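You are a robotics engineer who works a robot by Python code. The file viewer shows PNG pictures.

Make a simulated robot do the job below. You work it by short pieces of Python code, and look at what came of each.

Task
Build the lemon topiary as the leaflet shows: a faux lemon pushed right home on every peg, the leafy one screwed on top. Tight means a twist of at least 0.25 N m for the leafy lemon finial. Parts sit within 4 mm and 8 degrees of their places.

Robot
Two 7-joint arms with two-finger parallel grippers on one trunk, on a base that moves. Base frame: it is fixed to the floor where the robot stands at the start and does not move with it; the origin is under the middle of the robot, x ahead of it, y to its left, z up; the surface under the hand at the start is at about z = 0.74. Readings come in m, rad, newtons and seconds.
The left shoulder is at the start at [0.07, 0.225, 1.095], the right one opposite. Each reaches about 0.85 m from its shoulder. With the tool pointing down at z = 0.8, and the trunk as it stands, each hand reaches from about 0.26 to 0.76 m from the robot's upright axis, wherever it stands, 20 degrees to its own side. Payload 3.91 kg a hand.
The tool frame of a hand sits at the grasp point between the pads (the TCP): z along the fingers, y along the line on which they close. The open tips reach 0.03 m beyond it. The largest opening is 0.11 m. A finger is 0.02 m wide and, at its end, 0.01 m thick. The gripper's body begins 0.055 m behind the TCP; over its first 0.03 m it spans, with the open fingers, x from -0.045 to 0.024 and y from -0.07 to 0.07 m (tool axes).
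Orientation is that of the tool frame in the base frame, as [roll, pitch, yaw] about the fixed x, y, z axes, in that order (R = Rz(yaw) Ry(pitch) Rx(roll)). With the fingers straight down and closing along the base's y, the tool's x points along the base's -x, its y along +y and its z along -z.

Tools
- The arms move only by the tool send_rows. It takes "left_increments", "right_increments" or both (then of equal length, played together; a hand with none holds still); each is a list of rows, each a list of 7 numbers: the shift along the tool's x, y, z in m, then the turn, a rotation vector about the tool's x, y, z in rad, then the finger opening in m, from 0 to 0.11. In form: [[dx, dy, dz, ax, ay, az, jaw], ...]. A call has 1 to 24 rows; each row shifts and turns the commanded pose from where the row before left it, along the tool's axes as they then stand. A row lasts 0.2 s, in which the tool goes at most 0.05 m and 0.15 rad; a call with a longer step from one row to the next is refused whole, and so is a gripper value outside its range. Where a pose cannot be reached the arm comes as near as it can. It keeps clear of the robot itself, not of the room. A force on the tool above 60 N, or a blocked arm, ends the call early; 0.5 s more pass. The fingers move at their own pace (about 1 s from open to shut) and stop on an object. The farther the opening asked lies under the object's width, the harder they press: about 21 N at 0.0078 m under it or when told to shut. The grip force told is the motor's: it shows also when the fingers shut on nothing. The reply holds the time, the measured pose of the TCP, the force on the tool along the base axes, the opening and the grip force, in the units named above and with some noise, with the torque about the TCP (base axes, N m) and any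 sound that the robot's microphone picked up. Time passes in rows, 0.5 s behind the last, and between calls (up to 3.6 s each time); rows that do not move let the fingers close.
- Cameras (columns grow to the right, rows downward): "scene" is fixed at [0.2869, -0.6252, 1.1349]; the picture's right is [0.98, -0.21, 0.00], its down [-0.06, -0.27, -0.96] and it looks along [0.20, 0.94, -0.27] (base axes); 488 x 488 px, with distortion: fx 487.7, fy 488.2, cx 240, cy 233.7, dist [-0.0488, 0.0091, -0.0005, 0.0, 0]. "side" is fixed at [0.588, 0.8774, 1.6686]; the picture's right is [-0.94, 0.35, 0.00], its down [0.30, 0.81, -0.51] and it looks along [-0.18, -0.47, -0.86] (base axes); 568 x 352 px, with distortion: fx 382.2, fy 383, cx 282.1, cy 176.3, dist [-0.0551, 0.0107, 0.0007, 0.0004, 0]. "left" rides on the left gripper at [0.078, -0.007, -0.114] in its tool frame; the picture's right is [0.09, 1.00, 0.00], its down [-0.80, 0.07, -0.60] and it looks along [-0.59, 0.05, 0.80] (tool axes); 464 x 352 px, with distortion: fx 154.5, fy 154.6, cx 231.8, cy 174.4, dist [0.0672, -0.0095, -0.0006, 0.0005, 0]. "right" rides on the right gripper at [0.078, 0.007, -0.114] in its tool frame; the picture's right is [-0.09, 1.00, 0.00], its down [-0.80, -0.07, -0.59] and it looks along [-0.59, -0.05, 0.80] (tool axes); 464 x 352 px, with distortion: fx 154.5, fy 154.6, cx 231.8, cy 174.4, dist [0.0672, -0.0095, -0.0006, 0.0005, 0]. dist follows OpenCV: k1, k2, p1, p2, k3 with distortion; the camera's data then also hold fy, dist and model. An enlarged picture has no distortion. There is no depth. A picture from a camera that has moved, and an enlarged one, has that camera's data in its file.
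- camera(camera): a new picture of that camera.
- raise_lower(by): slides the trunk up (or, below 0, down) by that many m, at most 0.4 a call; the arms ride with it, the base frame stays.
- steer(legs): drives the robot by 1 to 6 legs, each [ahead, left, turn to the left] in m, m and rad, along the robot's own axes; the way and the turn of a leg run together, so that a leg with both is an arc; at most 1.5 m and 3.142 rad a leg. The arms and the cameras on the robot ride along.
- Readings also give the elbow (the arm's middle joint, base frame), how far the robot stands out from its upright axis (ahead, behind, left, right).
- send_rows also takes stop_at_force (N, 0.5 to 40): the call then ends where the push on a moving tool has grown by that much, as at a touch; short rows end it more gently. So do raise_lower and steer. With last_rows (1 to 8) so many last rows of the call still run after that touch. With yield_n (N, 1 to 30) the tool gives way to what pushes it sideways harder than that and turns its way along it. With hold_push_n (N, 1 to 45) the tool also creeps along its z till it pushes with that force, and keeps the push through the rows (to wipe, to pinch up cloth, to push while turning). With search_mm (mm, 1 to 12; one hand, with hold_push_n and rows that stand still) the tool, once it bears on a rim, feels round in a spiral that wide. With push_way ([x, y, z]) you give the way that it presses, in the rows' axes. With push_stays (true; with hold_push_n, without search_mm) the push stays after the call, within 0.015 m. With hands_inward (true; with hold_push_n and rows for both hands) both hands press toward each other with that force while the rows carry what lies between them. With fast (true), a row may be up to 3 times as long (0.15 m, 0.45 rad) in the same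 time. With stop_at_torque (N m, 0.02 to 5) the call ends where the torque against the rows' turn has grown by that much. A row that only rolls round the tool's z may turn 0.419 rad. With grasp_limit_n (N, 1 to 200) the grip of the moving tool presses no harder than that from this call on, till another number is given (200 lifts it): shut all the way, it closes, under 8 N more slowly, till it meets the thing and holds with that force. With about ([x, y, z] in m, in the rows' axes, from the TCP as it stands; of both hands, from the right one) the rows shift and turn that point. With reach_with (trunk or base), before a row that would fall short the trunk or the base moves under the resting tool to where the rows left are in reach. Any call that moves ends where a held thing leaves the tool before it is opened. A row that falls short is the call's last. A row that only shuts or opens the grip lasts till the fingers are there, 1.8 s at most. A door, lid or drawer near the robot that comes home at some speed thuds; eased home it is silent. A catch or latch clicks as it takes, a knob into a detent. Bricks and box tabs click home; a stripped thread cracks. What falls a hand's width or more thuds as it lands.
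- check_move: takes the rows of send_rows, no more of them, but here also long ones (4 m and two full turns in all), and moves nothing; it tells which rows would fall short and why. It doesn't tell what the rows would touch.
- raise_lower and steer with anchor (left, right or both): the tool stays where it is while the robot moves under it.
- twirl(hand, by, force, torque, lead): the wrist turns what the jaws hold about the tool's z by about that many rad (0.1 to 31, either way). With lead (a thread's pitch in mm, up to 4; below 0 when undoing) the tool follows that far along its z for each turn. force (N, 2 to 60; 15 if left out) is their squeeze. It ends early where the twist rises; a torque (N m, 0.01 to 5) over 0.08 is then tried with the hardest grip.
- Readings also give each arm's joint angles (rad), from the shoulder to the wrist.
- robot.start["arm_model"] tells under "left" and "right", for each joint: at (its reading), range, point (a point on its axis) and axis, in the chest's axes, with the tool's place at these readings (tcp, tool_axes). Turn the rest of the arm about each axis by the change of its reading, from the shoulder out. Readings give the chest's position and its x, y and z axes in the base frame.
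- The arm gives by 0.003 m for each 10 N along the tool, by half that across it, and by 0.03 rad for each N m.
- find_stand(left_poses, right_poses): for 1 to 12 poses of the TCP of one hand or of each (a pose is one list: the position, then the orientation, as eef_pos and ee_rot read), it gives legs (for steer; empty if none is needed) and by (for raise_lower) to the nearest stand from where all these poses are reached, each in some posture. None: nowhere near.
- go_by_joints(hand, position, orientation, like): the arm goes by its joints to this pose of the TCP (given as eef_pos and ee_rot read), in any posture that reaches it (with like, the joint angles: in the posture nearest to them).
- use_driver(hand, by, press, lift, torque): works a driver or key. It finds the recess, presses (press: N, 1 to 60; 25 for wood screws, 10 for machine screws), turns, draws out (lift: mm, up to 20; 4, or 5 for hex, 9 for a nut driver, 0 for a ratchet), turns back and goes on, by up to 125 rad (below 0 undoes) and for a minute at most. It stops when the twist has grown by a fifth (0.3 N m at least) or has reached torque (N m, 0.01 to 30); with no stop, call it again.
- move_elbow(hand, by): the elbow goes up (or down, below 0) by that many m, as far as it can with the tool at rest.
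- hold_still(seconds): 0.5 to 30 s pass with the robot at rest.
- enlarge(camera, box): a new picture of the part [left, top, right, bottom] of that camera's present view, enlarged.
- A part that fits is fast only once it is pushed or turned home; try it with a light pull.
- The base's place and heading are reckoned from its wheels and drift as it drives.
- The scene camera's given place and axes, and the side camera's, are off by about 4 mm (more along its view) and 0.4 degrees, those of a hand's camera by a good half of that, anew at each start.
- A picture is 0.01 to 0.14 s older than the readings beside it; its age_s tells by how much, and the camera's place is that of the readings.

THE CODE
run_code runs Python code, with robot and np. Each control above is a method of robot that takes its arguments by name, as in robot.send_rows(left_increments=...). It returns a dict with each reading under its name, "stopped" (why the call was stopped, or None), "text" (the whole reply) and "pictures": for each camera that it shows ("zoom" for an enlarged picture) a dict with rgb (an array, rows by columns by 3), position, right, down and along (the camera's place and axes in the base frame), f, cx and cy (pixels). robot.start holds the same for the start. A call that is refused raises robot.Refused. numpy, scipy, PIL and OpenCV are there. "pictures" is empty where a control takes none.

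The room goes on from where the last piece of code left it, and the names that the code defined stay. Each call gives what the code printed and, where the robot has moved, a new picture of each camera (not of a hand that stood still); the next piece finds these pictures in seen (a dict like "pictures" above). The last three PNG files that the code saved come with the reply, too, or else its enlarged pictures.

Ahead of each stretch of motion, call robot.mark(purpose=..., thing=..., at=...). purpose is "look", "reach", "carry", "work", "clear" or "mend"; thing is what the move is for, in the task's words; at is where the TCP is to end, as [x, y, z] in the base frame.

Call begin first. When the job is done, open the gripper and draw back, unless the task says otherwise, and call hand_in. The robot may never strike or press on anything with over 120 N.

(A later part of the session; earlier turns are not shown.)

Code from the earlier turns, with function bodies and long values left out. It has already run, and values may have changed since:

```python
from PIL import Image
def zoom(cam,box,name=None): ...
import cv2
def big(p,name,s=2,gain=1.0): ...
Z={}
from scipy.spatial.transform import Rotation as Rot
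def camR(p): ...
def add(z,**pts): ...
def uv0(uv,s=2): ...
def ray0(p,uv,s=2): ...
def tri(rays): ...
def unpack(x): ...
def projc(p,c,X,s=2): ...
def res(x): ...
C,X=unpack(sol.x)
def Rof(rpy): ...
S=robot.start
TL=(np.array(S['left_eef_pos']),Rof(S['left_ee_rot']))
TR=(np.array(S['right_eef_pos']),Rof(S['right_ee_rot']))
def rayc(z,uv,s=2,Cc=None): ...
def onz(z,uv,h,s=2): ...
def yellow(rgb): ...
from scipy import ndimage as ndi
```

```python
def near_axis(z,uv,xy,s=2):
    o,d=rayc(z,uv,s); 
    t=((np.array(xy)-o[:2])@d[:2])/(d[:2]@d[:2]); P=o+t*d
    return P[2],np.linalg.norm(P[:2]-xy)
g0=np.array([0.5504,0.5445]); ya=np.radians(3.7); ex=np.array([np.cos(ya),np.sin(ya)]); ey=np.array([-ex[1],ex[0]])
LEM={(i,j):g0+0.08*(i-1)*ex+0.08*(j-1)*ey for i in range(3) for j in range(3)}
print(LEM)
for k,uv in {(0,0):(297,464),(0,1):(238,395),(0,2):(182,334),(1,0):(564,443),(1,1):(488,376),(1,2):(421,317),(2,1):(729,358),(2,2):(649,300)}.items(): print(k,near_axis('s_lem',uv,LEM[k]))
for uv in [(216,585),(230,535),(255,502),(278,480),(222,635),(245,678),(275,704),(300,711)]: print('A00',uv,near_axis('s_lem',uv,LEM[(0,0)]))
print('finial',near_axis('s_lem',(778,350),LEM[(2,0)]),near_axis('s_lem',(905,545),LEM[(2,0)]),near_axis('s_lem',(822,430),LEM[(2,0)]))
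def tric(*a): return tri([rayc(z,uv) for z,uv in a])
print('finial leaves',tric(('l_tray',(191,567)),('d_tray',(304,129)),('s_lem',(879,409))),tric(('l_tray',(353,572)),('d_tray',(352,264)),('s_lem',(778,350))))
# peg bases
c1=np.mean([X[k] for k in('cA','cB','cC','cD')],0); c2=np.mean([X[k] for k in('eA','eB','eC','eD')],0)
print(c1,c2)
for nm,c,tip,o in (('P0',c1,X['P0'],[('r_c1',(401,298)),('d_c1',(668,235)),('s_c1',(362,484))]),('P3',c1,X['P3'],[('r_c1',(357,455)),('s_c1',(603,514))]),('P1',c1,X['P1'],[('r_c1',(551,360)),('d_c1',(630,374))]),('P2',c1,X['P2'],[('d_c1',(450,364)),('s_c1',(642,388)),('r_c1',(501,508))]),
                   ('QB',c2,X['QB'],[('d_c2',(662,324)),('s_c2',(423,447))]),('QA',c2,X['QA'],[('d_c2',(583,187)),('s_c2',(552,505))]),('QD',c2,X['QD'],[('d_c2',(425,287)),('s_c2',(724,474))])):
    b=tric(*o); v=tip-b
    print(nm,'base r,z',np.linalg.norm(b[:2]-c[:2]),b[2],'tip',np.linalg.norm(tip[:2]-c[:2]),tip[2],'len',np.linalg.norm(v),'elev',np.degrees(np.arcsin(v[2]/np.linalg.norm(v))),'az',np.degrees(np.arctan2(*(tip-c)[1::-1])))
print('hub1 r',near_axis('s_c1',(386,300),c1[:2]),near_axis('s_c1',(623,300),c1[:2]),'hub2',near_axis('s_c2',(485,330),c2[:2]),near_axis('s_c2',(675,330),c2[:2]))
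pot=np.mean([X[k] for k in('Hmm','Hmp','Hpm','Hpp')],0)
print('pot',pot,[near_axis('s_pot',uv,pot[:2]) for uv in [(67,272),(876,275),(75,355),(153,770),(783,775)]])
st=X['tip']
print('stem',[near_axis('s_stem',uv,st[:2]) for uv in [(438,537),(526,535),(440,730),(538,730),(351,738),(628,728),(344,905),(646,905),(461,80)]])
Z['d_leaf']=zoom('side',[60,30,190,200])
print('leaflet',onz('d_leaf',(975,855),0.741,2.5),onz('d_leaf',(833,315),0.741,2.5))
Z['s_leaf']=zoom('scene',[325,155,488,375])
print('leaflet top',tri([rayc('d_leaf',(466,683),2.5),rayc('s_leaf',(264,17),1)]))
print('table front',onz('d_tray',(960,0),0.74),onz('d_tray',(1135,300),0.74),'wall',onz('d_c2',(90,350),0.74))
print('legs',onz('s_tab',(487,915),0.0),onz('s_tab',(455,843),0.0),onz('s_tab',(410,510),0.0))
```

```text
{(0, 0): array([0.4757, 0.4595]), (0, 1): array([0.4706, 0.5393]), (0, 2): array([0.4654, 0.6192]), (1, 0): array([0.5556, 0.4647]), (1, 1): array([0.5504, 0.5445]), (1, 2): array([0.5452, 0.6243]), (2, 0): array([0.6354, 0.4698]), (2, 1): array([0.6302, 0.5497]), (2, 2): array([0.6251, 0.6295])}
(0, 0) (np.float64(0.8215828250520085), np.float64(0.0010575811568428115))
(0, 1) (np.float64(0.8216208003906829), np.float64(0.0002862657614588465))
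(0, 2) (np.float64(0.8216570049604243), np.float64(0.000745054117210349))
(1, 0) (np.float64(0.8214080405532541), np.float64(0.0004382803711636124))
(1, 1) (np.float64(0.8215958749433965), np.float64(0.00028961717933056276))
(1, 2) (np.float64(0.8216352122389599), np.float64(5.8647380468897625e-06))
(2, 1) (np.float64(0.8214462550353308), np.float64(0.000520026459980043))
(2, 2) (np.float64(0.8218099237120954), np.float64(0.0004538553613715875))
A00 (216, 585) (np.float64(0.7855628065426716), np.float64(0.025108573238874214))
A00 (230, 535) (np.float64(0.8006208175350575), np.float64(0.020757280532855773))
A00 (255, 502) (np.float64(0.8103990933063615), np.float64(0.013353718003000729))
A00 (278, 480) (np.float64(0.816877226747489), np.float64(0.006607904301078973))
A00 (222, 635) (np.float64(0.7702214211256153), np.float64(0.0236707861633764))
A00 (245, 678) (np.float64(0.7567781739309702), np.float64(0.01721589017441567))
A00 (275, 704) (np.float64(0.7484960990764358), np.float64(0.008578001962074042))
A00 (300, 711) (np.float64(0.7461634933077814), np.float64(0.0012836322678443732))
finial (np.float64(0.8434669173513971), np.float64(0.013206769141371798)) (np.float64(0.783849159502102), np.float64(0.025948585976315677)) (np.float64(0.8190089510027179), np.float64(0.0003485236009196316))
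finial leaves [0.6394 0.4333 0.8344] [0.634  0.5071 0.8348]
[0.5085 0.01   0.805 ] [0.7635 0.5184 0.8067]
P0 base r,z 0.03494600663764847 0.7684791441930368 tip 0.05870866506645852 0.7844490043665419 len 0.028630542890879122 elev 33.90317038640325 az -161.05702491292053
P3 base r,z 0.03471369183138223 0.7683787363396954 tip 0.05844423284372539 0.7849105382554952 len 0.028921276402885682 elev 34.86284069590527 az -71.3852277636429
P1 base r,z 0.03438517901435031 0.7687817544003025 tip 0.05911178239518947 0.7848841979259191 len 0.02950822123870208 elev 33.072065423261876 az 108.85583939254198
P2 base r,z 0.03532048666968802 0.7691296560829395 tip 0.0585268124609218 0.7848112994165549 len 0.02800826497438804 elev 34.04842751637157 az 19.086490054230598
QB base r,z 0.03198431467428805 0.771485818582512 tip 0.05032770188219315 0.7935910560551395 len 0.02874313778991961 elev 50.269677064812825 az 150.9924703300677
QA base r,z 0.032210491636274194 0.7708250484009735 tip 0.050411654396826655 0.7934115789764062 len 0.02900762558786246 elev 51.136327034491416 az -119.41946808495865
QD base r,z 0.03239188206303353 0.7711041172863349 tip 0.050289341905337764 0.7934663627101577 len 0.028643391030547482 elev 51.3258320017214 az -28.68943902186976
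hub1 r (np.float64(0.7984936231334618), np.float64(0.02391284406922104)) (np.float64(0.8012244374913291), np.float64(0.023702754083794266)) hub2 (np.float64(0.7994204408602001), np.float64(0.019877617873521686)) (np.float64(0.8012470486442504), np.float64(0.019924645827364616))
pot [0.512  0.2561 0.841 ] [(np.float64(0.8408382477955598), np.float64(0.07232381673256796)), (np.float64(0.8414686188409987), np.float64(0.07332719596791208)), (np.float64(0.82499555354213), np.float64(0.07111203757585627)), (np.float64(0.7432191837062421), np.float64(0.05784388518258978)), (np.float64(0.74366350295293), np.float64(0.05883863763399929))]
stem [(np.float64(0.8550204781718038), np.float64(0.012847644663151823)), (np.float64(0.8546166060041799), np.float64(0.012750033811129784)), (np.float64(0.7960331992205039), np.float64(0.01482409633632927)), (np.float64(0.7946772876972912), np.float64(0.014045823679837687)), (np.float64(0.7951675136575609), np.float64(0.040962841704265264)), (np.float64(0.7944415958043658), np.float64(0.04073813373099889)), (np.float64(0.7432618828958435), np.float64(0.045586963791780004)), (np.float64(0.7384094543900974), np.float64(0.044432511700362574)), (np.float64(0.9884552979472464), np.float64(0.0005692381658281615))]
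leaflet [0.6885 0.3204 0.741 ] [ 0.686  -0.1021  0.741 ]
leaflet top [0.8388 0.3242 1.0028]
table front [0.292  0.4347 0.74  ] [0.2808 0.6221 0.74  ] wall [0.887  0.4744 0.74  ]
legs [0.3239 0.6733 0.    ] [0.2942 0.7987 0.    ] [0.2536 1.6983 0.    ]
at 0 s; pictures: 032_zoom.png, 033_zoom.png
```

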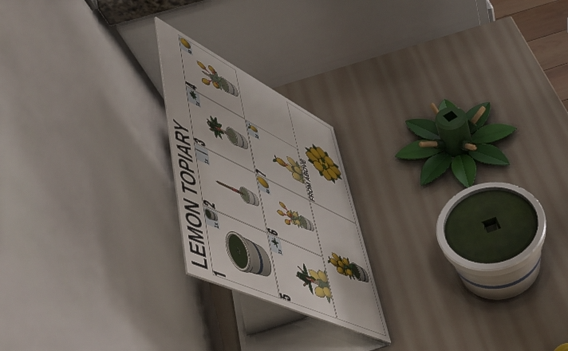

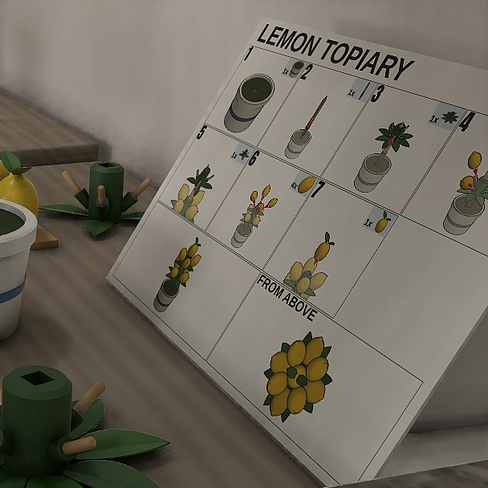

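```python
AM=robot.start['arm_model']
def rv(v): return Rot.from_rotvec(v).as_matrix()
def Rz(a): return rv([0,0,a])
D=np.radians
def fk(hand,q,full=False):
    m=AM[hand]; R=np.eye(3); t=np.zeros(3); pts=[];axs=[]
    for i in range(7):
        a=np.array(m['axis'][i]);a/=np.linalg.norm(a);p=np.array(m['point'][i])
        pts.append(R@p+t);axs.append(R@a)
        Ri=rv(a*(q[i]-m['at'][i])); t=t+R@(p-Ri@p); R=R@Ri
    Rt=np.array(m['tool_axes']).T
    P=R@np.array(m['tcp'])+t
    return (P,R@Rt,np.array(pts),np.array(axs)) if full else (P,R@Rt)
def ik(hand,P,R,q0,iters=80,mid=0.0):
    rg=np.array(AM[hand]['range']); q=np.array(q0,float)
    for it in range(iters):
        p,r,pts,axs=fk(hand,q,True)
        e=np.r_[P-p,0.3*Rot.from_matrix(R@r.T).as_rotvec()]
        J=np.vstack([np.cross(axs,p-pts).T,0.3*axs.T])
        Ji=J.T@np.linalg.inv(J@J.T+1e-4*np.eye(6))
        dq=Ji@e
        if mid and it<iters-10:
            g=1/np.maximum(q-rg[:,0],0.05)**2-1/np.maximum(rg[:,1]-q,0.05)**2
            n=(np.eye(7)-np.linalg.pinv(J)@J)@g*mid; n*=min(1,0.05/(np.abs(n).max()+1e-9)); dq+=n
        dq*=min(1,0.3/(np.abs(dq).max()+1e-9))
        q=np.clip(q+dq,rg[:,0],rg[:,1])
        if not mid and np.linalg.norm(e)<1e-4: break
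    p,r=fk(hand,q); err=np.linalg.norm(P-p)+0.3*np.linalg.norm(Rot.from_matrix(R@r.T).as_rotvec())
    return q,err,np.minimum(q-rg[:,0],rg[:,1]-q).min()
def toolR(az,tilt):
    # camera side (tool +x) faces azimuth az; fingers lean toward az by tilt (deg)
    R0=np.array([[1,0,0],[0,-1,0],[0,0,-1.]]).T
    return Rz(D(az))@rv([0,-D(tilt),0])@R0
def hv(az): return np.array([np.cos(D(az)),np.sin(D(az)),0])
UP=np.array([0,0,1.])
def pegdir(az,el): return hv(az)*np.cos(D(el))+UP*np.sin(D(el))
P0=np.array([0.512,0.2561,0])
def lem_pick(k,az,phi,dz=0.012):
    R=toolR(az,phi); return np.r_[LEM[k],0.781]-dz*R[:,2],R
def lem_place(az,el,rb,zb,haz,tilt,back,dz=0.012):
    R=toolR(haz,tilt); c=P0+hv(az)*rb+UP*zb+pegdir(az,el)*(0.033+back); return c-dz*R[:,2],R
KL={'stem':(np.array([0.3693,0.5085,0.965]),toolR(187.3,0)),'stemhi':(np.array([0.512,0.256,1.08]),toolR(183.5,0)),
 'A00':lem_pick((0,0),3.7,40),'A01':lem_pick((0,1),3.7,40),'A02':lem_pick((0,2),3.7,-20),'A10':lem_pick((1,0),3.7,20),'A12':lem_pick((1,2),3.7,0),'A22':lem_pick((2,2),3.7,30),'fin':lem_pick((2,0),93.7,0,0.018),'fin2':lem_pick((2,0),-86.3,0,0.018),
 'c2':(np.array([0.7635,0.5184,0.80]),toolR(16,40)),'c2hi':(np.array([0.512,0.256,1.13]),toolR(3.5,40)),
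 'Lfar':lem_place(3.5,35,.035,.93,3.5,-15,.035),'Lleft':lem_place(93.5,35,.035,.93,93.5,-35,.035),'Lright':lem_place(273.5,35,.035,.93,273.5,-15,.035),'Lnear':lem_place(183.5,35,.035,.93,3.5,35,.035),
 'Ufl':lem_place(48.5,50,.032,.997,48.5,-10,.035),'Ufr':lem_place(-41.5,50,.032,.997,-41.5,-10,.035),'Unl':lem_place(138.5,50,.032,.997,-41.5,40,.035),'Unr':lem_place(228.5,50,.032,.997,48.5,40,.035),
 'top':(np.array([0.512,0.256,1.10]),toolR(0,0))}
KR={'c1':(np.array([0.5085,0.01,0.80]),toolR(64.3,50)),'c1b':(np.array([0.5085,0.01,0.80]),toolR(-25.7,50)),'c1hi':(np.array([0.512,0.256,1.12]),toolR(48.5,50)),'c1lo':(np.array([0.512,0.256,0.96]),toolR(48.5,50)),
 'hold':(P0+hv(235)*0.02+UP*0.874,toolR(55,90))}
rng=np.random.default_rng(0)
def best(hand,P,R,b,n=4):
    ch=np.array([b[0],b[1],1.0944+b[3]]); Rb=Rz(b[2]); Pl=Rb.T@(P-ch); Rl=Rb.T@R
    out=None
    for i in range(n):
        q0=np.array(AM[hand]['at']) if i==0 else np.array([rng.uniform(0,2.5),rng.uniform(0,1.8),rng.uniform(-2,1),1.4,0,rng.uniform(-1,1),rng.uniform(-2,2)])
        q,e,m=ik(hand,Pl,Rl,q0,50,0.02)
        sc=m if e<0.002 else -e
        if out is None or sc>out[0]: out=(sc,q)
    return out
import time;t=time.time()
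for b in [(0.0,0.2,0.0,0),(0.05,0.2,0.0,0)]:
    print(b)
    for hand,K in (('left',KL),('right',KR)):
        for k,(P,R) in K.items():
            sc,q=best(hand,P,R,b); print('  ',k,round(sc,2),np.round(q,2))
print(time.time()-t)
```

```text
(0.0, 0.2, 0.0, 0)
   stem 0.28 [-0.14  2.29  0.3   2.2  -1.18  0.62  2.62]
   stemhi -0.18 [ 2.27 -0.01 -2.57  0.97  1.47  1.97 -0.67]
   A00 0.3 [ 0.37  1.2  -0.64  2.22 -0.92 -0.87 -1.1 ]
   A01 0.33 [-0.33  1.32  0.06  2.19 -0.75 -0.66 -1.33]
   A02 0.29 [1.87 0.   2.28 1.28 1.11 0.81 0.4 ]
   A10 0.11 [-1.03  2.45  0.59  1.77 -0.73 -0.01 -0.51]
   A12 0.36 [ 1.85 -0.04  2.21  1.25  1.05  0.46  0.39]
   A22 0.55 [ 1.34  1.12 -1.49  1.36 -0.92 -0.21 -1.35]
   fin 0.27 [ 1.74  0.35 -2.25  0.83 -1.2   0.53  0.59]
   fin2 -0.19 [-1.15  2.57  0.57  1.07 -0.87  0.68 -2.25]
   c2 0.7 [ 1.47  0.54 -1.73  0.84 -0.77 -0.31 -1.04]
   c2hi -0.11 [-0.72  2.57  1.4   1.81 -1.47  0.11 -0.12]
   Lfar -0.2 [ 2.19 -0.21 -2.57  0.87 -0.6   1.55 -0.18]
   Lleft 0.43 [ 2.08  0.95 -1.92  1.74 -1.04  0.67  1.07]
   Lright -0.03 [ 2.3  -0.4  -2.45  1.01 -1.3   1.13 -1.95]
   Lnear 0.23 [ 2.54  0.29 -2.    2.28 -1.14  0.07  0.41]
   Ufl -0.24 [-0.84  2.57  0.88  1.15 -1.45  1.03  0.03]
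   Ufr -0.17 [ 2.44 -0.35 -2.57  0.99 -0.49  1.56 -0.74]
   Unl 0.27 [ 2.26  1.06 -1.7   2.24 -1.1   0.2  -0.94]
   Unr -0.0 [ 2.64 -0.3  -2.09  1.54 -1.47  0.64  0.7 ]
   top 0.2 [ 2.58  0.01 -2.37  1.31 -1.21  1.16 -0.49]
   c1 0.68 [ 0.88  1.21 -1.13  1.83 -0.7   0.22 -2.16]
   c1b 0.43 [ 0.46  0.73 -0.8   2.07 -0.6  -1.58 -1.25]
   c1hi 0.55 [ 2.17  0.54 -1.62  1.85 -0.92  0.09 -0.89]
   c1lo 0.55 [ 1.62  0.59 -1.49  1.96 -0.88 -0.33 -1.15]
   hold 0.58 [ 0.87  0.8  -1.53  1.93  0.34 -0.06 -2.18]
(0.05, 0.2, 0.0, 0)
   stem 0.13 [ 0.1   2.25  0.16  2.38 -1.2   0.64  2.65]
   stemhi -0.17 [-0.72  2.57  1.2   1.56 -1.47  0.8   2.78]
   A00 0.12 [-0.84  2.08  0.28  2.39 -0.47 -0.78 -0.67]
   A01 0.17 [ 1.05  1.71 -1.55  2.34 -0.47 -0.62 -1.25]
   A02 0.32 [ 1.93 -0.08  2.25  1.54  1.02  0.72  0.22]
   A10 0.36 [ 1.72  1.04 -1.94  1.92 -1.11 -0.28 -0.67]
   A12 0.24 [-0.91  2.31  0.33  1.54 -0.86  0.45 -0.9 ]
   A22 0.45 [ 0.84  1.23 -0.9   1.57 -1.02 -0.35 -1.4 ]
   fin 0.29 [ 1.83  0.55 -2.2   1.21 -1.18  0.38  0.73]
   fin2 0.3 [ 1.84  0.54 -2.22  1.22 -1.16  0.39 -2.4 ]
   c2 0.63 [ 1.35  0.74 -1.5   1.18 -0.83 -0.52 -1.07]
   c2hi 0.22 [ 2.73  0.37 -1.95  1.99 -1.25  0.32  0.06]
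   Lfar -0.03 [ 2.21 -0.17 -2.57  0.97 -1.2   1.38 -0.61]
   Lleft 0.39 [ 2.08  1.09 -1.86  1.95 -1.07  0.62  1.14]
   Lright -0.3 [ 0.95 -0.32 -0.63  1.5   0.14 -2.01  2.14]
   Lnear 0.1 [ 2.56  0.29 -1.86  2.42 -1.21  0.13  0.57]
   Ufl 0.21 [ 2.48  0.24 -2.36  1.39 -1.22  1.12  0.26]
   Ufr -0.03 [ 2.5  -0.32 -2.57  1.1  -1.02  1.45 -1.12]
   Unl 0.1 [ 2.23  1.14 -1.54  2.41 -1.19  0.23 -0.82]
   Unr 0.09 [ 2.84 -0.31 -2.06  1.74 -1.32  0.78  0.88]
   top 0.29 [ 2.67  0.14 -2.26  1.55 -1.18  1.09 -0.33]
   c1 0.5 [ 0.66  1.34 -0.98  2.01 -0.64  0.19 -2.15]
   c1b 0.29 [ 0.35  0.79 -0.79  2.22 -0.65 -1.65 -1.17]
   c1hi 0.5 [ 2.22  0.58 -1.58  2.01 -0.96  0.06 -0.76]
   c1lo 0.38 [ 1.65  0.62 -1.49  2.13 -0.93 -0.4  -1.01]
   hold 0.43 [ 0.81  0.86 -1.58  2.08  0.41 -0.11 -2.28]
8.381532669067383
at 0 s; pictures: none, as the robot has not moved
```

```python
def batch_fk(hand,Q):
    m=AM[hand]; n=len(Q); R=np.tile(np.eye(3),(n,1,1)); t=np.zeros((n,3)); pts=[];axs=[]
    for i in range(7):
        a=np.array(m['axis'][i]);a/=np.linalg.norm(a);p=np.array(m['point'][i])
        pts.append(R@p+t);axs.append(R@a)
        Ri=Rot.from_rotvec(np.outer(Q[:,i]-m['at'][i],a)).as_matrix()
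        t=t+np.einsum('nij,nj->ni',R,p-Ri@p); R=R@Ri
    return R@np.array(m['tcp'])+t,R@np.array(m['tool_axes']).T,np.stack(pts,1),np.stack(axs,1)
def batch_ik(hand,P,R,Q,iters=40,clip=True):
    rg=np.array(AM[hand]['range']);Q=Q.copy()
    for it in range(iters):
        p,r,pts,axs=batch_fk(hand,Q)
        e=np.c_[P-p,0.3*Rot.from_matrix(R@r.transpose(0,2,1)).as_rotvec()]
        J=np.concatenate([np.cross(axs,p[:,None]-pts),0.3*axs],2).transpose(0,2,1)
        dq=np.einsum('nji,nj->ni',J,np.linalg.solve(J@J.transpose(0,2,1)+2e-4*np.eye(6),e[...,None])[...,0])
        dq*=np.minimum(1,0.4/(np.abs(dq).max(1)+1e-9))[:,None]
        Q+=dq; Q[:,6]=(Q[:,6]+np.pi)%(2*np.pi)-np.pi
        Q[:,:6]=np.clip(Q[:,:6],rg[:6,0],rg[:6,1])
    return Q,np.linalg.norm(e,axis=1),np.minimum(Q-rg[:,0],rg[:,1]-Q)[:,:6].min(1),pts
def sols(hand,P,R,b,n=120):
    ch=np.array([b[0],b[1],1.0944+b[3]]); Rb=Rz(b[2]); rg=np.array(AM[hand]['range'])
    Q=np.random.default_rng(1).uniform(rg[:,0],rg[:,1],(n,7))
    Q,e,m,pts=batch_ik(hand,Rb.T@(P-ch),Rb.T@R,Q)
    ok=e<0.002; return Q[ok],m[ok],pts[ok]
keys=[k for k in KL if k not in('fin2',)]
print(keys)
for b in [(0.0,0.2,0,0.1),(0.05,0.2,0,0.0),(0.05,0.2,0,0.1),(0.05,0.2,0,0.18),(0.05,0.12,0,0.1),(0.08,0.15,0,0.12),(0.08,0.15,0,0.2)]:
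    o1=[];o2=[]
    for k in keys:
        Q,m,pts=sols('left',*KL[k],b)
        a=(Q[:,1]<1.57)&(Q[:,2]<0.5); c=Q[:,1]>=1.57
        o1.append(m[a].max() if a.any() else -1); o2.append(m[c].max() if c.any() else -1)
    print(b);print('  A',np.round(o1,2));print('  B',np.round(o2,2))
```

```text
['stem', 'stemhi', 'A00', 'A01', 'A02', 'A10', 'A12', 'A22', 'fin', 'c2', 'c2hi', 'Lfar', 'Lleft', 'Lright', 'Lnear', 'Ufl', 'Ufr', 'Unl', 'Unr', 'top']
(0.0, 0.2, 0, 0.1)
  A [ 0.02  0.34  0.48  0.53  0.15  0.55  0.38  0.8   0.47  0.65  0.39 -1.    0.57  0.03  0.24  0.18 -1.    0.21  0.06  0.2 ]
  B [ 0.29 -1.   -1.    0.04 -1.   -1.   -1.   -1.   -1.   -1.   -1.   -1.    0.21 -1.   -1.   -1.   -1.    0.17 -1.   -1.  ]
(0.05, 0.2, 0, 0.0)
  A [-1.    0.32  0.15  0.22  0.06  0.4   0.25  0.64  0.3   0.85  0.14 -1.    0.49  0.08  0.1   0.18 -1.    0.12  0.09  0.26]
  B [ 0.13 -1.    0.12  0.17  0.17  0.21  0.24  0.3  -1.   -1.   -1.   -1.    0.43 -1.   -1.   -1.   -1.    0.11 -1.   -1.  ]
(0.05, 0.2, 0, 0.1)
  A [0.   0.38 0.35 0.41 0.19 0.58 0.36 0.86 0.39 0.96 0.29 0.18 0.54 0.15 0.12 0.31 0.21 0.04 0.07 0.36]
  B [ 0.13 -1.    0.    0.07 -1.   -1.    0.   -1.   -1.   -1.   -1.   -1.    0.34 -1.   -1.   -1.   -1.    0.01 -1.   -1.  ]
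(0.05, 0.2, 0, 0.18)
  A [0.11 0.25 0.58 0.63 0.28 0.75 0.48 1.   0.49 0.73 0.31 0.2  0.62 0.13 0.22 0.35 0.25 0.07 0.   0.35]
  B [ 0.2  -1.    0.05  0.02 -1.   -1.   -1.   -1.   -1.   -1.   -1.   -1.    0.19 -1.   -1.   -1.   -1.    0.03 -1.   -1.  ]
(0.05, 0.12, 0, 0.1)
  A [-1.    0.28  0.42  0.54  0.1   0.61  0.37  0.88  0.34  0.89  0.23  0.16  0.44  0.28 -1.    0.17  0.2   0.04  0.22  0.25]
  B [ 0.25 -1.    0.07  0.51 -1.    0.01 -1.   -1.   -1.   -1.    0.07 -1.    0.47 -1.   -1.    0.01 -1.    0.02 -1.   -1.  ]
(0.08, 0.15, 0, 0.12)
  A [-1.    0.34  0.37  0.46  0.23  0.67  0.41  0.94  0.39  1.02  0.16  0.25  0.49  0.3  -1.    0.2   0.24 -1.    0.17  0.26]
  B [ 0.12 -1.    0.03  0.45 -1.    0.01 -1.   -1.   -1.   -1.    0.01 -1.    0.46 -1.   -1.    0.06 -1.   -1.   -1.   -1.  ]
(0.08, 0.15, 0, 0.2)
  A [-1.    0.23  0.62  0.7   0.24  0.85  0.57  1.07  0.53  0.79  0.14  0.24  0.58  0.28  0.1   0.34  0.29 -1.    0.07  0.35]
  B [ 0.22 -1.    0.08  0.09 -1.   -1.   -1.   -1.   -1.   -1.   -1.   -1.    0.28 -1.   -1.    0.02 -1.   -1.   -1.   -1.  ]
at 0 s; pictures: none, as the robot has not moved
```

```python
Z['r_cnt']=zoom('right',[0,20,160,180]); big(Z['r_cnt'],'a',2,1.2)
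for h in (0.86,0.9,0.92): print(h,onz('s_tab',(575,762),h),onz('s_tab',(975,690),h))
b=(0.05,0.2,0,0.15)
def mg(hand,P,R,b=b):
    Q,m,pts=sols(hand,P,R,b,100); a=(Q[:,1]<1.57)&(Q[:,2]<0.5)
    if not a.any(): return '--'
    i=np.argmax(np.where(a,m,-9)); return f'{m[i]:.2f} {np.round(Q[i],1)}'
for az,t in ((7.3,0),(7.3,-15),(97.3,0),(97.3,20),(-82.7,20)): print('stem',az,t,mg('left',np.array([0.3693,0.5085,0.965]),toolR(az,t)))
for t in (20,30,40,55): print('Lnear',t,mg('left',*lem_place(183.5,35,.035,.93,3.5,t,.035)),'|',mg('left',*lem_place(183.5,35,.035,.93,3.5,t,0)))
for t in (0,-10,-20): print('Lfar',t,mg('left',*lem_place(3.5,35,.035,.93,3.5,t,.035)))
for t in (0,-10,-20): print('Lright',t,mg('left',*lem_place(273.5,35,.035,.93,273.5,t,.035)))
for t in (-15,-35,-55): print('Lleft',t,mg('left',*lem_place(93.5,35,.035,.93,93.5,t,.035)))
for t in (0,15,25,40): print('Unl',t,mg('left',*lem_place(138.5,50,.032,.997,-41.5,t,.035)),'| flip',mg('left',*lem_place(138.5,50,.032,.997,138.5,-t,.035)))
for t in (0,15,25,40): print('Unr',t,mg('left',*lem_place(228.5,50,.032,.997,48.5,t,.035)),'| flip',mg('left',*lem_place(228.5,50,.032,.997,228.5,-t,.035)))
for t in (0,-10,-20): print('Ufl',t,mg('left',*lem_place(48.5,50,.032,.997,48.5,t,.035)),'Ufr',mg('left',*lem_place(-41.5,50,.032,.997,-41.5,t,.035)))
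for k,(P,R) in KR.items(): print(k,mg('right',P,R))
```

```text
0.86 [ 0.3293 -0.2482  0.86  ] [ 0.4685 -0.2389  0.86  ]
0.9 [ 0.3235 -0.3025  0.9   ] [ 0.4425 -0.2945  0.9   ]
0.92 [ 0.3206 -0.3297  0.92  ] [ 0.4296 -0.3224  0.92  ]
stem 7.3 0 0.08 [ 2.3  1.4 -2.4  2.3 -1.4  0.  -0.5]
stem 7.3 -15 0.07 [ 2.3  1.1 -2.5  2.1 -1.3  0.3 -0.6]
stem 97.3 0 0.06 [ 2.4  1.4 -2.5  2.3 -1.4  0.   1. ]
stem 97.3 20 0.04 [ 2.3  0.8 -2.5  2.3 -1.3  0.   1.4]
stem -82.7 20 --
Lnear 20 0.25 [ 2.1  0.3 -2.   2.3 -1.2 -0.2  0.4] | 0.35 [ 2.   0.3 -2.1  2.2 -1.1 -0.2  0.3]
Lnear 30 0.20 [ 2.   0.2 -2.1  2.3 -1.3 -0.3  0.6] | 0.29 [ 2.   0.2 -2.1  2.2 -1.2 -0.4  0.5]
Lnear 40 0.15 [ 2.1 -0.1 -2.1  2.4 -1.3 -0.5  0.9] | 0.24 [ 0.1  0.3 -0.6  2.3 -1.  -1.8 -1.4]
Lnear 55 0.15 [-0.6 -0.2 -0.9  2.4  1.1 -0.4  2.3] | 0.24 [ 0.6  0.6 -1.2  2.3 -1.  -1.8 -0.8]
Lfar 0 0.35 [ 1.9  0.1 -2.2  1.3 -1.1  0.5 -0.3]
Lfar -10 0.27 [ 1.9  0.  -2.3  1.1 -1.2  0.8 -0.5]
Lfar -20 0.03 [ 1.8 -0.2 -2.5  0.8 -1.2  1.2 -0.7]
Lright 0 0.40 [ 2.  -0.  -2.1  1.5 -1.   0.5 -1.5]
Lright -10 0.22 [ 2.  -0.2 -2.2  1.4 -1.1  0.6 -1.6]
Lright -20 0.04 [ 1.9 -0.3 -2.2  1.1 -1.4  0.6 -1.8]
Lleft -15 0.44 [ 1.9  0.8 -2.1  1.9 -1.   0.3  1.2]
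Lleft -35 0.58 [ 1.7  1.1 -1.8  1.9 -0.9  0.4  1. ]
Lleft -55 0.67 [ 1.1  1.2 -1.3  1.8 -0.8  0.5  0.8]
Unl 0 0.34 [ 2.3  0.5 -2.1  2.1 -1.1  0.5 -0.8] | flip 0.24 [ 2.2  0.5 -2.   2.  -1.2  0.4  2.3]
Unl 15 0.27 [ 2.1  0.8 -1.9  2.2 -1.2  0.2 -0.8] | flip 0.27 [ 2.1  0.8 -1.9  2.2 -1.2  0.2  2.3]
Unl 25 0.16 [ 1.9  1.  -1.7  2.3 -1.2 -0.  -0.9] | flip 0.17 [ 1.8  1.  -1.5  2.3 -1.3 -0.1  2.2]
Unl 40 0.05 [ 0.8  1.  -0.6  2.5 -1.4 -0.4 -1.2] | flip 0.05 [ 0.8  1.  -0.6  2.5 -1.4 -0.4  2. ]
Unr 0 0.41 [ 2.2  0.2 -2.   1.9 -1.1  0.5  0.9] | flip 0.47 [ 2.3  0.2 -2.1  1.9 -1.   0.6 -2.2]
Unr 15 0.34 [ 2.3 -0.  -2.1  1.9 -1.1  0.5  1. ] | flip 0.36 [ 2.4 -0.  -2.1  1.9 -1.1  0.5 -2.1]
Unr 25 0.22 [ 2.4 -0.2 -2.1  1.9 -1.2  0.5  1.1] | flip 0.22 [ 2.4 -0.2 -2.1  1.9 -1.1  0.5 -2. ]
Unr 40 0.03 [ 2.3 -0.4 -2.   1.8 -1.4  0.4  1.1] | flip 0.00 [ 2.3 -0.3 -2.   1.8 -1.5  0.3 -2. ]
Ufl 0 0.30 [ 2.2  0.3 -2.3  1.6 -1.1  0.6  0.5] Ufr 0.38 [ 2.2  0.  -2.2  1.4 -1.1  0.7 -0.9]
Ufl -10 0.33 [ 2.2  0.4 -2.2  1.5 -1.1  0.7  0.4] Ufr 0.25 [ 2.1 -0.2 -2.3  1.2 -1.2  0.9 -1.1]
Ufl -20 0.31 [ 2.1  0.4 -2.2  1.4 -1.2  0.8  0.3] Ufr --
c1 0.86 [ 0.3  1.  -0.9  1.7 -0.6  0.2 -2.5]
c1b 0.62 [ 1.1  0.7 -1.9  1.8 -0.8 -1.4 -0.3]
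c1hi 0.40 [ 1.5  0.6 -1.3  2.1 -1.1 -0.4 -1.1]
c1lo 0.52 [ 0.2  0.2 -0.5  2.  -0.9 -1.  -2.4]
hold 0.87 [ 0.5  0.7 -1.5  1.6  0.5  0.2 -2.4]
at 0 s; pictures: a.png
```

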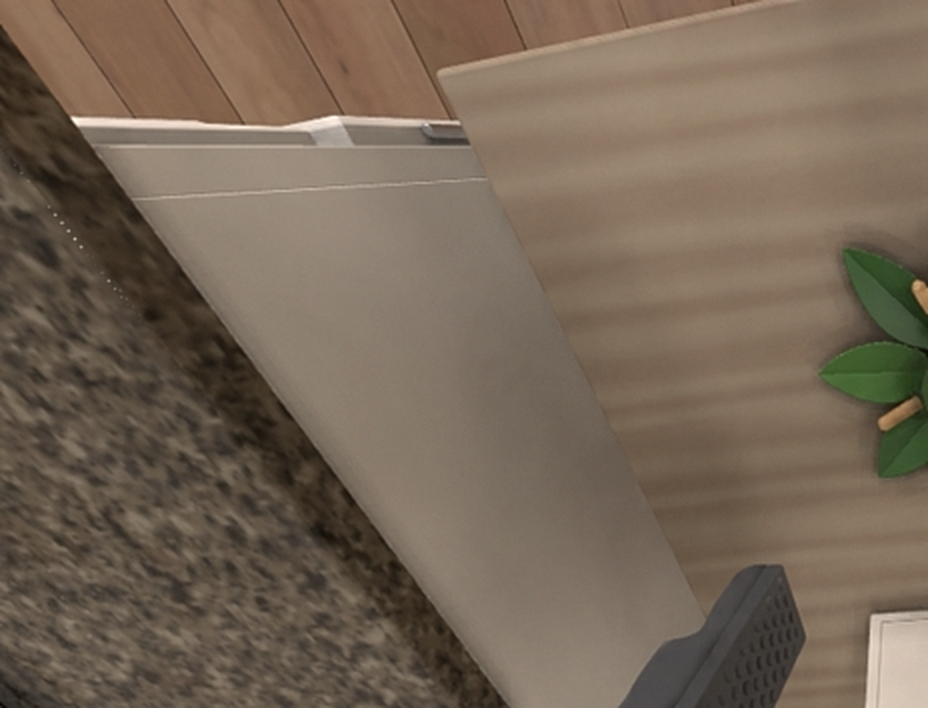

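```python
def mv(hand,P,R,b):
    Q,m,pts=sols(hand,P,R,b,100); a=(Q[:,1]<1.75)&(Q[:,2]<0.5)
    return round(float(m[a].max()),2) if a.any() else -1
T={'st':(np.array([0.3693,0.5085,0.965]),toolR(7.3,0)),'st+':(np.array([0.3693,0.5085,1.03]),toolR(7.3,0)),'st++':(np.array([0.39,0.47,1.09]),toolR(7.3,0)),'pot':(np.array([0.512,0.256,1.08]),toolR(3.5,0)),
'Lfar':lem_place(3.5,35,.035,.93,3.5,-10,.035),'Lright':lem_place(273.5,35,.035,.93,273.5,-10,.035),'Lnear':lem_place(183.5,35,.035,.93,3.5,35,.035),'Ufr':lem_place(-41.5,50,.032,.997,-41.5,-5,.035),'Unl':lem_place(138.5,50,.032,.997,-41.5,20,.035),'A02':KL['A02'],'fin':KL['fin'],'c2':KL['c2'],'c2hi':KL['c2hi'],'top':KL['top']}
print(list(T))
for bb in [(0.05,0.2,0,0.15),(0.05,0.2,0,0.22),(0.03,0.2,0,0.15),(0.03,0.24,0,0.15),(0.05,0.25,0,0.15),(0.05,0.25,0,0.2),(0.03,0.2,0.2,0.15),(0.06,0.2,0.2,0.15),(0.08,0.2,0.3,0.15),(0.03,0.2,-0.15,0.15)]:
    print(bb,[mv('left',*T[k],bb) for k in T])
```

```text
['st', 'st+', 'st++', 'pot', 'Lfar', 'Lright', 'Lnear', 'Ufr', 'Unl', 'A02', 'fin', 'c2', 'c2hi', 'top']
(0.05, 0.2, 0, 0.15) [0.08, -1, 0.0, 0.37, 0.27, 0.22, 0.17, 0.33, 0.22, 0.28, 0.43, 0.84, 0.32, 0.36]
(0.05, 0.2, 0, 0.22) [0.25, 0.1, 0.08, 0.35, 0.31, 0.22, 0.29, 0.3, 0.25, 0.26, 0.6, 0.47, 0.32, 0.39]
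(0.03, 0.2, 0, 0.15) [0.11, 0.0, 0.0, 0.32, 0.25, 0.19, 0.22, 0.28, 0.29, 0.27, 0.48, 0.7, 0.38, 0.3]
(0.03, 0.24, 0, 0.15) [0.18, 0.12, 0.04, 0.36, 0.19, 0.06, 0.25, 0.18, 0.33, 0.28, 0.51, 0.72, 0.43, 0.32]
(0.05, 0.25, 0, 0.15) [0.13, 0.08, 0.07, 0.4, 0.27, 0.06, 0.2, 0.2, 0.27, 0.28, 0.43, 0.86, 0.39, 0.36]
(0.05, 0.25, 0, 0.2) [0.2, 0.11, 0.13, 0.41, 0.26, 0.06, 0.25, 0.2, 0.28, 0.23, 0.55, 0.65, 0.39, 0.42]
(0.03, 0.2, 0.2, 0.15) [0.22, 0.21, 0.16, 0.35, 0.0, -1, 0.34, -1, 0.45, 0.2, 0.38, -1, 0.44, 0.35]
(0.06, 0.2, 0.2, 0.15) [0.21, 0.16, 0.13, 0.42, 0.08, 0.01, 0.28, 0.08, 0.34, 0.27, 0.45, 0.55, 0.41, 0.38]
(0.08, 0.2, 0.3, 0.15) [0.28, 0.22, 0.18, 0.35, -1, -1, 0.24, -1, 0.35, 0.25, 0.39, 0.48, 0.38, 0.35]
(0.03, 0.2, -0.15, 0.15) [0.1, -1, -1, 0.3, 0.25, 0.33, 0.12, 0.28, 0.16, 0.28, 0.44, 0.92, 0.26, 0.29]
at 0 s; pictures: none, as the robot has not moved
```

```python
robot.mark(purpose='reach',thing='stem',at=[0.369,0.509,0.965])
r=robot.raise_lower(by=0.21); print(r['stopped'])
r=robot.steer(legs=[[0.05,0.21,0.0]]); print(r['text'])
last=r
```

```text
None
clock: 5.4
left_eef_pos: [0.4615, 0.694, 1.3068]
left_ee_rot: [-3.137, -0.003, -3.135]
left_wrist_force: [-0.2, -0.1, -0.1]
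left_wrist_torque: [-0.03, -0.03, 0.01]
left_opening: 0.1101
left_finger_force: 0.0
left_joint angles: [-0.129, 2.529, 0.007, 1.492, -1.463, 0.958, 1.62]
left_elbow: [0.1694, 0.6072, 1.544]
right_eef_pos: [0.5223, 0.271, 1.3429]
right_ee_rot: [-3.137, -0.003, -3.135]
right_wrist_force: [0.2, 0.4, -0.8]
right_wrist_torque: [-0.01, -0.03, 0.0]
right_opening: 0.1098
right_finger_force: 0.1
right_joint angles: [2.786, -0.206, -2.44, 1.323, -0.483, 1.398, -2.897]
right_elbow: [0.2365, 0.0567, 1.5719]
trunk travel left (down, up): [-0.799, 0.141]
robot x, y, heading: [0.0509, 0.2068, -0.001]
stands out: [0.521, 0.265, 0.557, 0.285]
chest position: [0.0537, 0.2131, 1.3037]
chest axes: [[1.0, 0.0043, -0.0039], [-0.0043, 1.0, -0.0038], [0.0039, 0.0038, 1.0]]
at 5 s; pictures: scene, right, left, side
```

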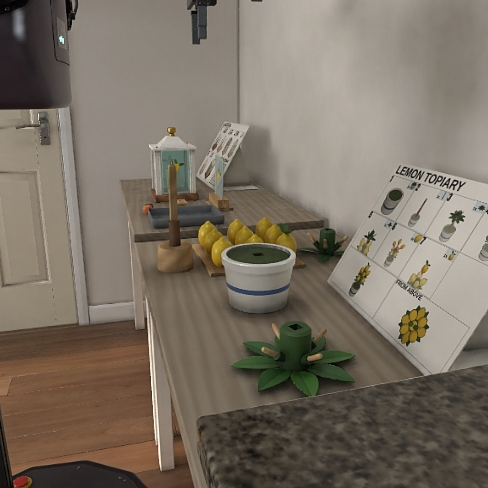

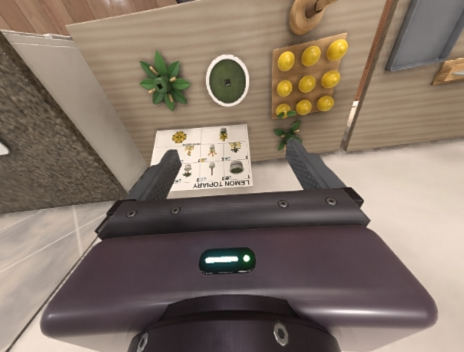

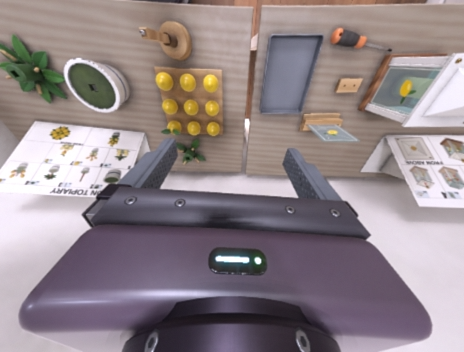

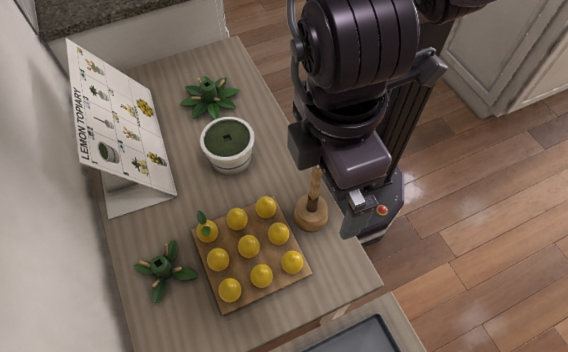

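```python
X.pop('MC',None)
def projw(z,P,s=2): return projc(Z[z],C[z[0]],np.asarray(P),s)
def overlay(z,name,pts=(),lines=(),s=2,gain=1.2,ret=False):
    im=np.clip(Z[z]['rgb'].astype(float)*gain,0,255).astype(np.uint8)
    im=np.array(Image.fromarray(im).resize((im.shape[1]*s,im.shape[0]*s),Image.LANCZOS))
    for L in lines:
        col=(0,255,255)
        if isinstance(L,tuple): L,col=L
        u=projw(z,np.array(L),s); cv2.polylines(im,[np.round(u*16).astype(np.int32)],False,col,1,cv2.LINE_AA,4)
    for P in pts:
        u=projw(z,P,s)
        if np.abs(u).max()<5000: cv2.circle(im,tuple(np.round(u*16).astype(int).tolist()),32,(255,0,0),-1,cv2.LINE_AA,4)
    if ret: return im
    Image.fromarray(im).save(name+'.png')
for i in range(5):
    r=robot.camera(camera='right'); p=r['pictures']['right']; print(p['position'],p['along'],r.get('right_eef_pos'),r.get('right_ee_rot'))
Z['r2_a']=zoom('right',[135,45,255,120]); overlay('r2_a','a',[X[k] for k in X])
Z['r2_b']=zoom('right',[260,0,360,150]); overlay('r2_b','b',[X[k] for k in X])
Z['l2_a']=zoom('left',[60,10,230,165]); overlay('l2_a','c',[X[k] for k in X])
```

```text
[0.4483 0.2778 1.457 ] [ 0.5905 -0.0544 -0.8052] None None
[0.4483 0.2778 1.457 ] [ 0.5905 -0.0544 -0.8052] None None
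[0.4483 0.2778 1.457 ] [ 0.5905 -0.0544 -0.8052] None None
[0.4483 0.2778 1.457 ] [ 0.5905 -0.0544 -0.8052] None None
[0.4483 0.2778 1.457 ] [ 0.5905 -0.0544 -0.8052] None None
at 5 s; pictures: a.png, b.png, c.png
```

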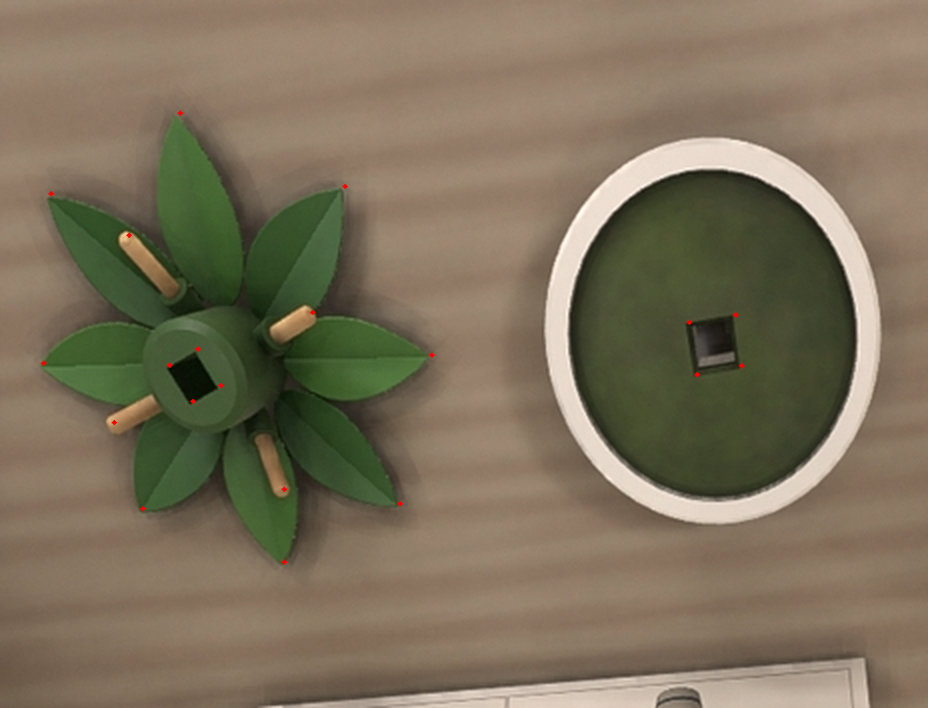

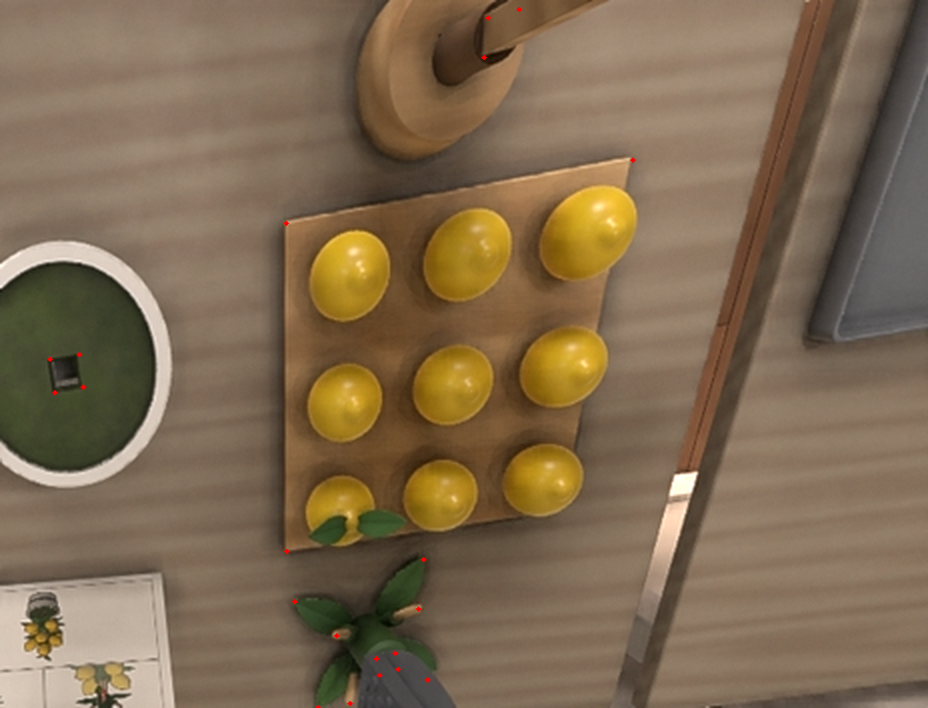

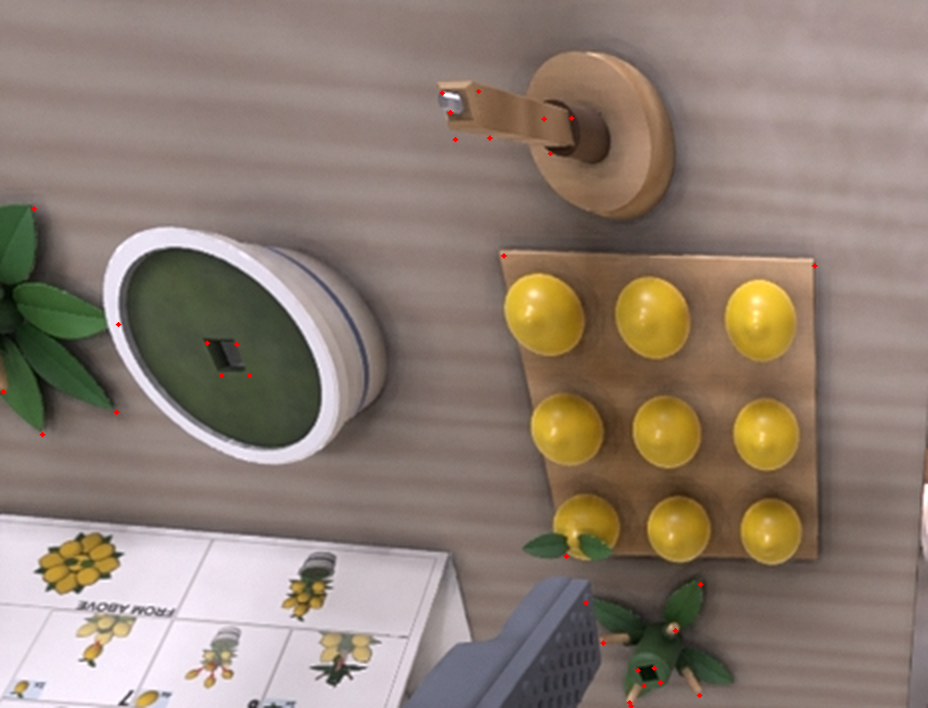

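```python
X['Tmm']=X['Tmm'].copy(); X['Tmm'][2]=0.7486
Z['l2_b']=zoom('left',[130,15,200,70]); overlay('l2_b','a',[X[k] for k in X])
Z['l2_c']=zoom('left',[0,25,135,125]); overlay('l2_c','b',[X[k] for k in X])
Z['l2_d']=zoom('left',[145,60,235,170]); overlay('l2_d','c',[X[k] for k in X])
print(Z['l2_b']['position'],Z['l2_a']['position'],last['pictures']['left']['position'],seen['left']['position'])
print(last['left_eef_pos']+Rof(last['left_ee_rot'])@np.array([0.078,-0.007,-0.114]))
```

```text
Traceback (most recent call last):
  File "code20", line 6, in <module>
    print(Z['l2_b']['position'],Z['l2_a']['position'],last['pictures']['left']['position'],seen['left']['position'])
                                                      ~~~~~~~~~~~~~~~~^^^^^^^^
KeyError: 'left'
at 5 s; pictures: a.png, b.png, c.png
```

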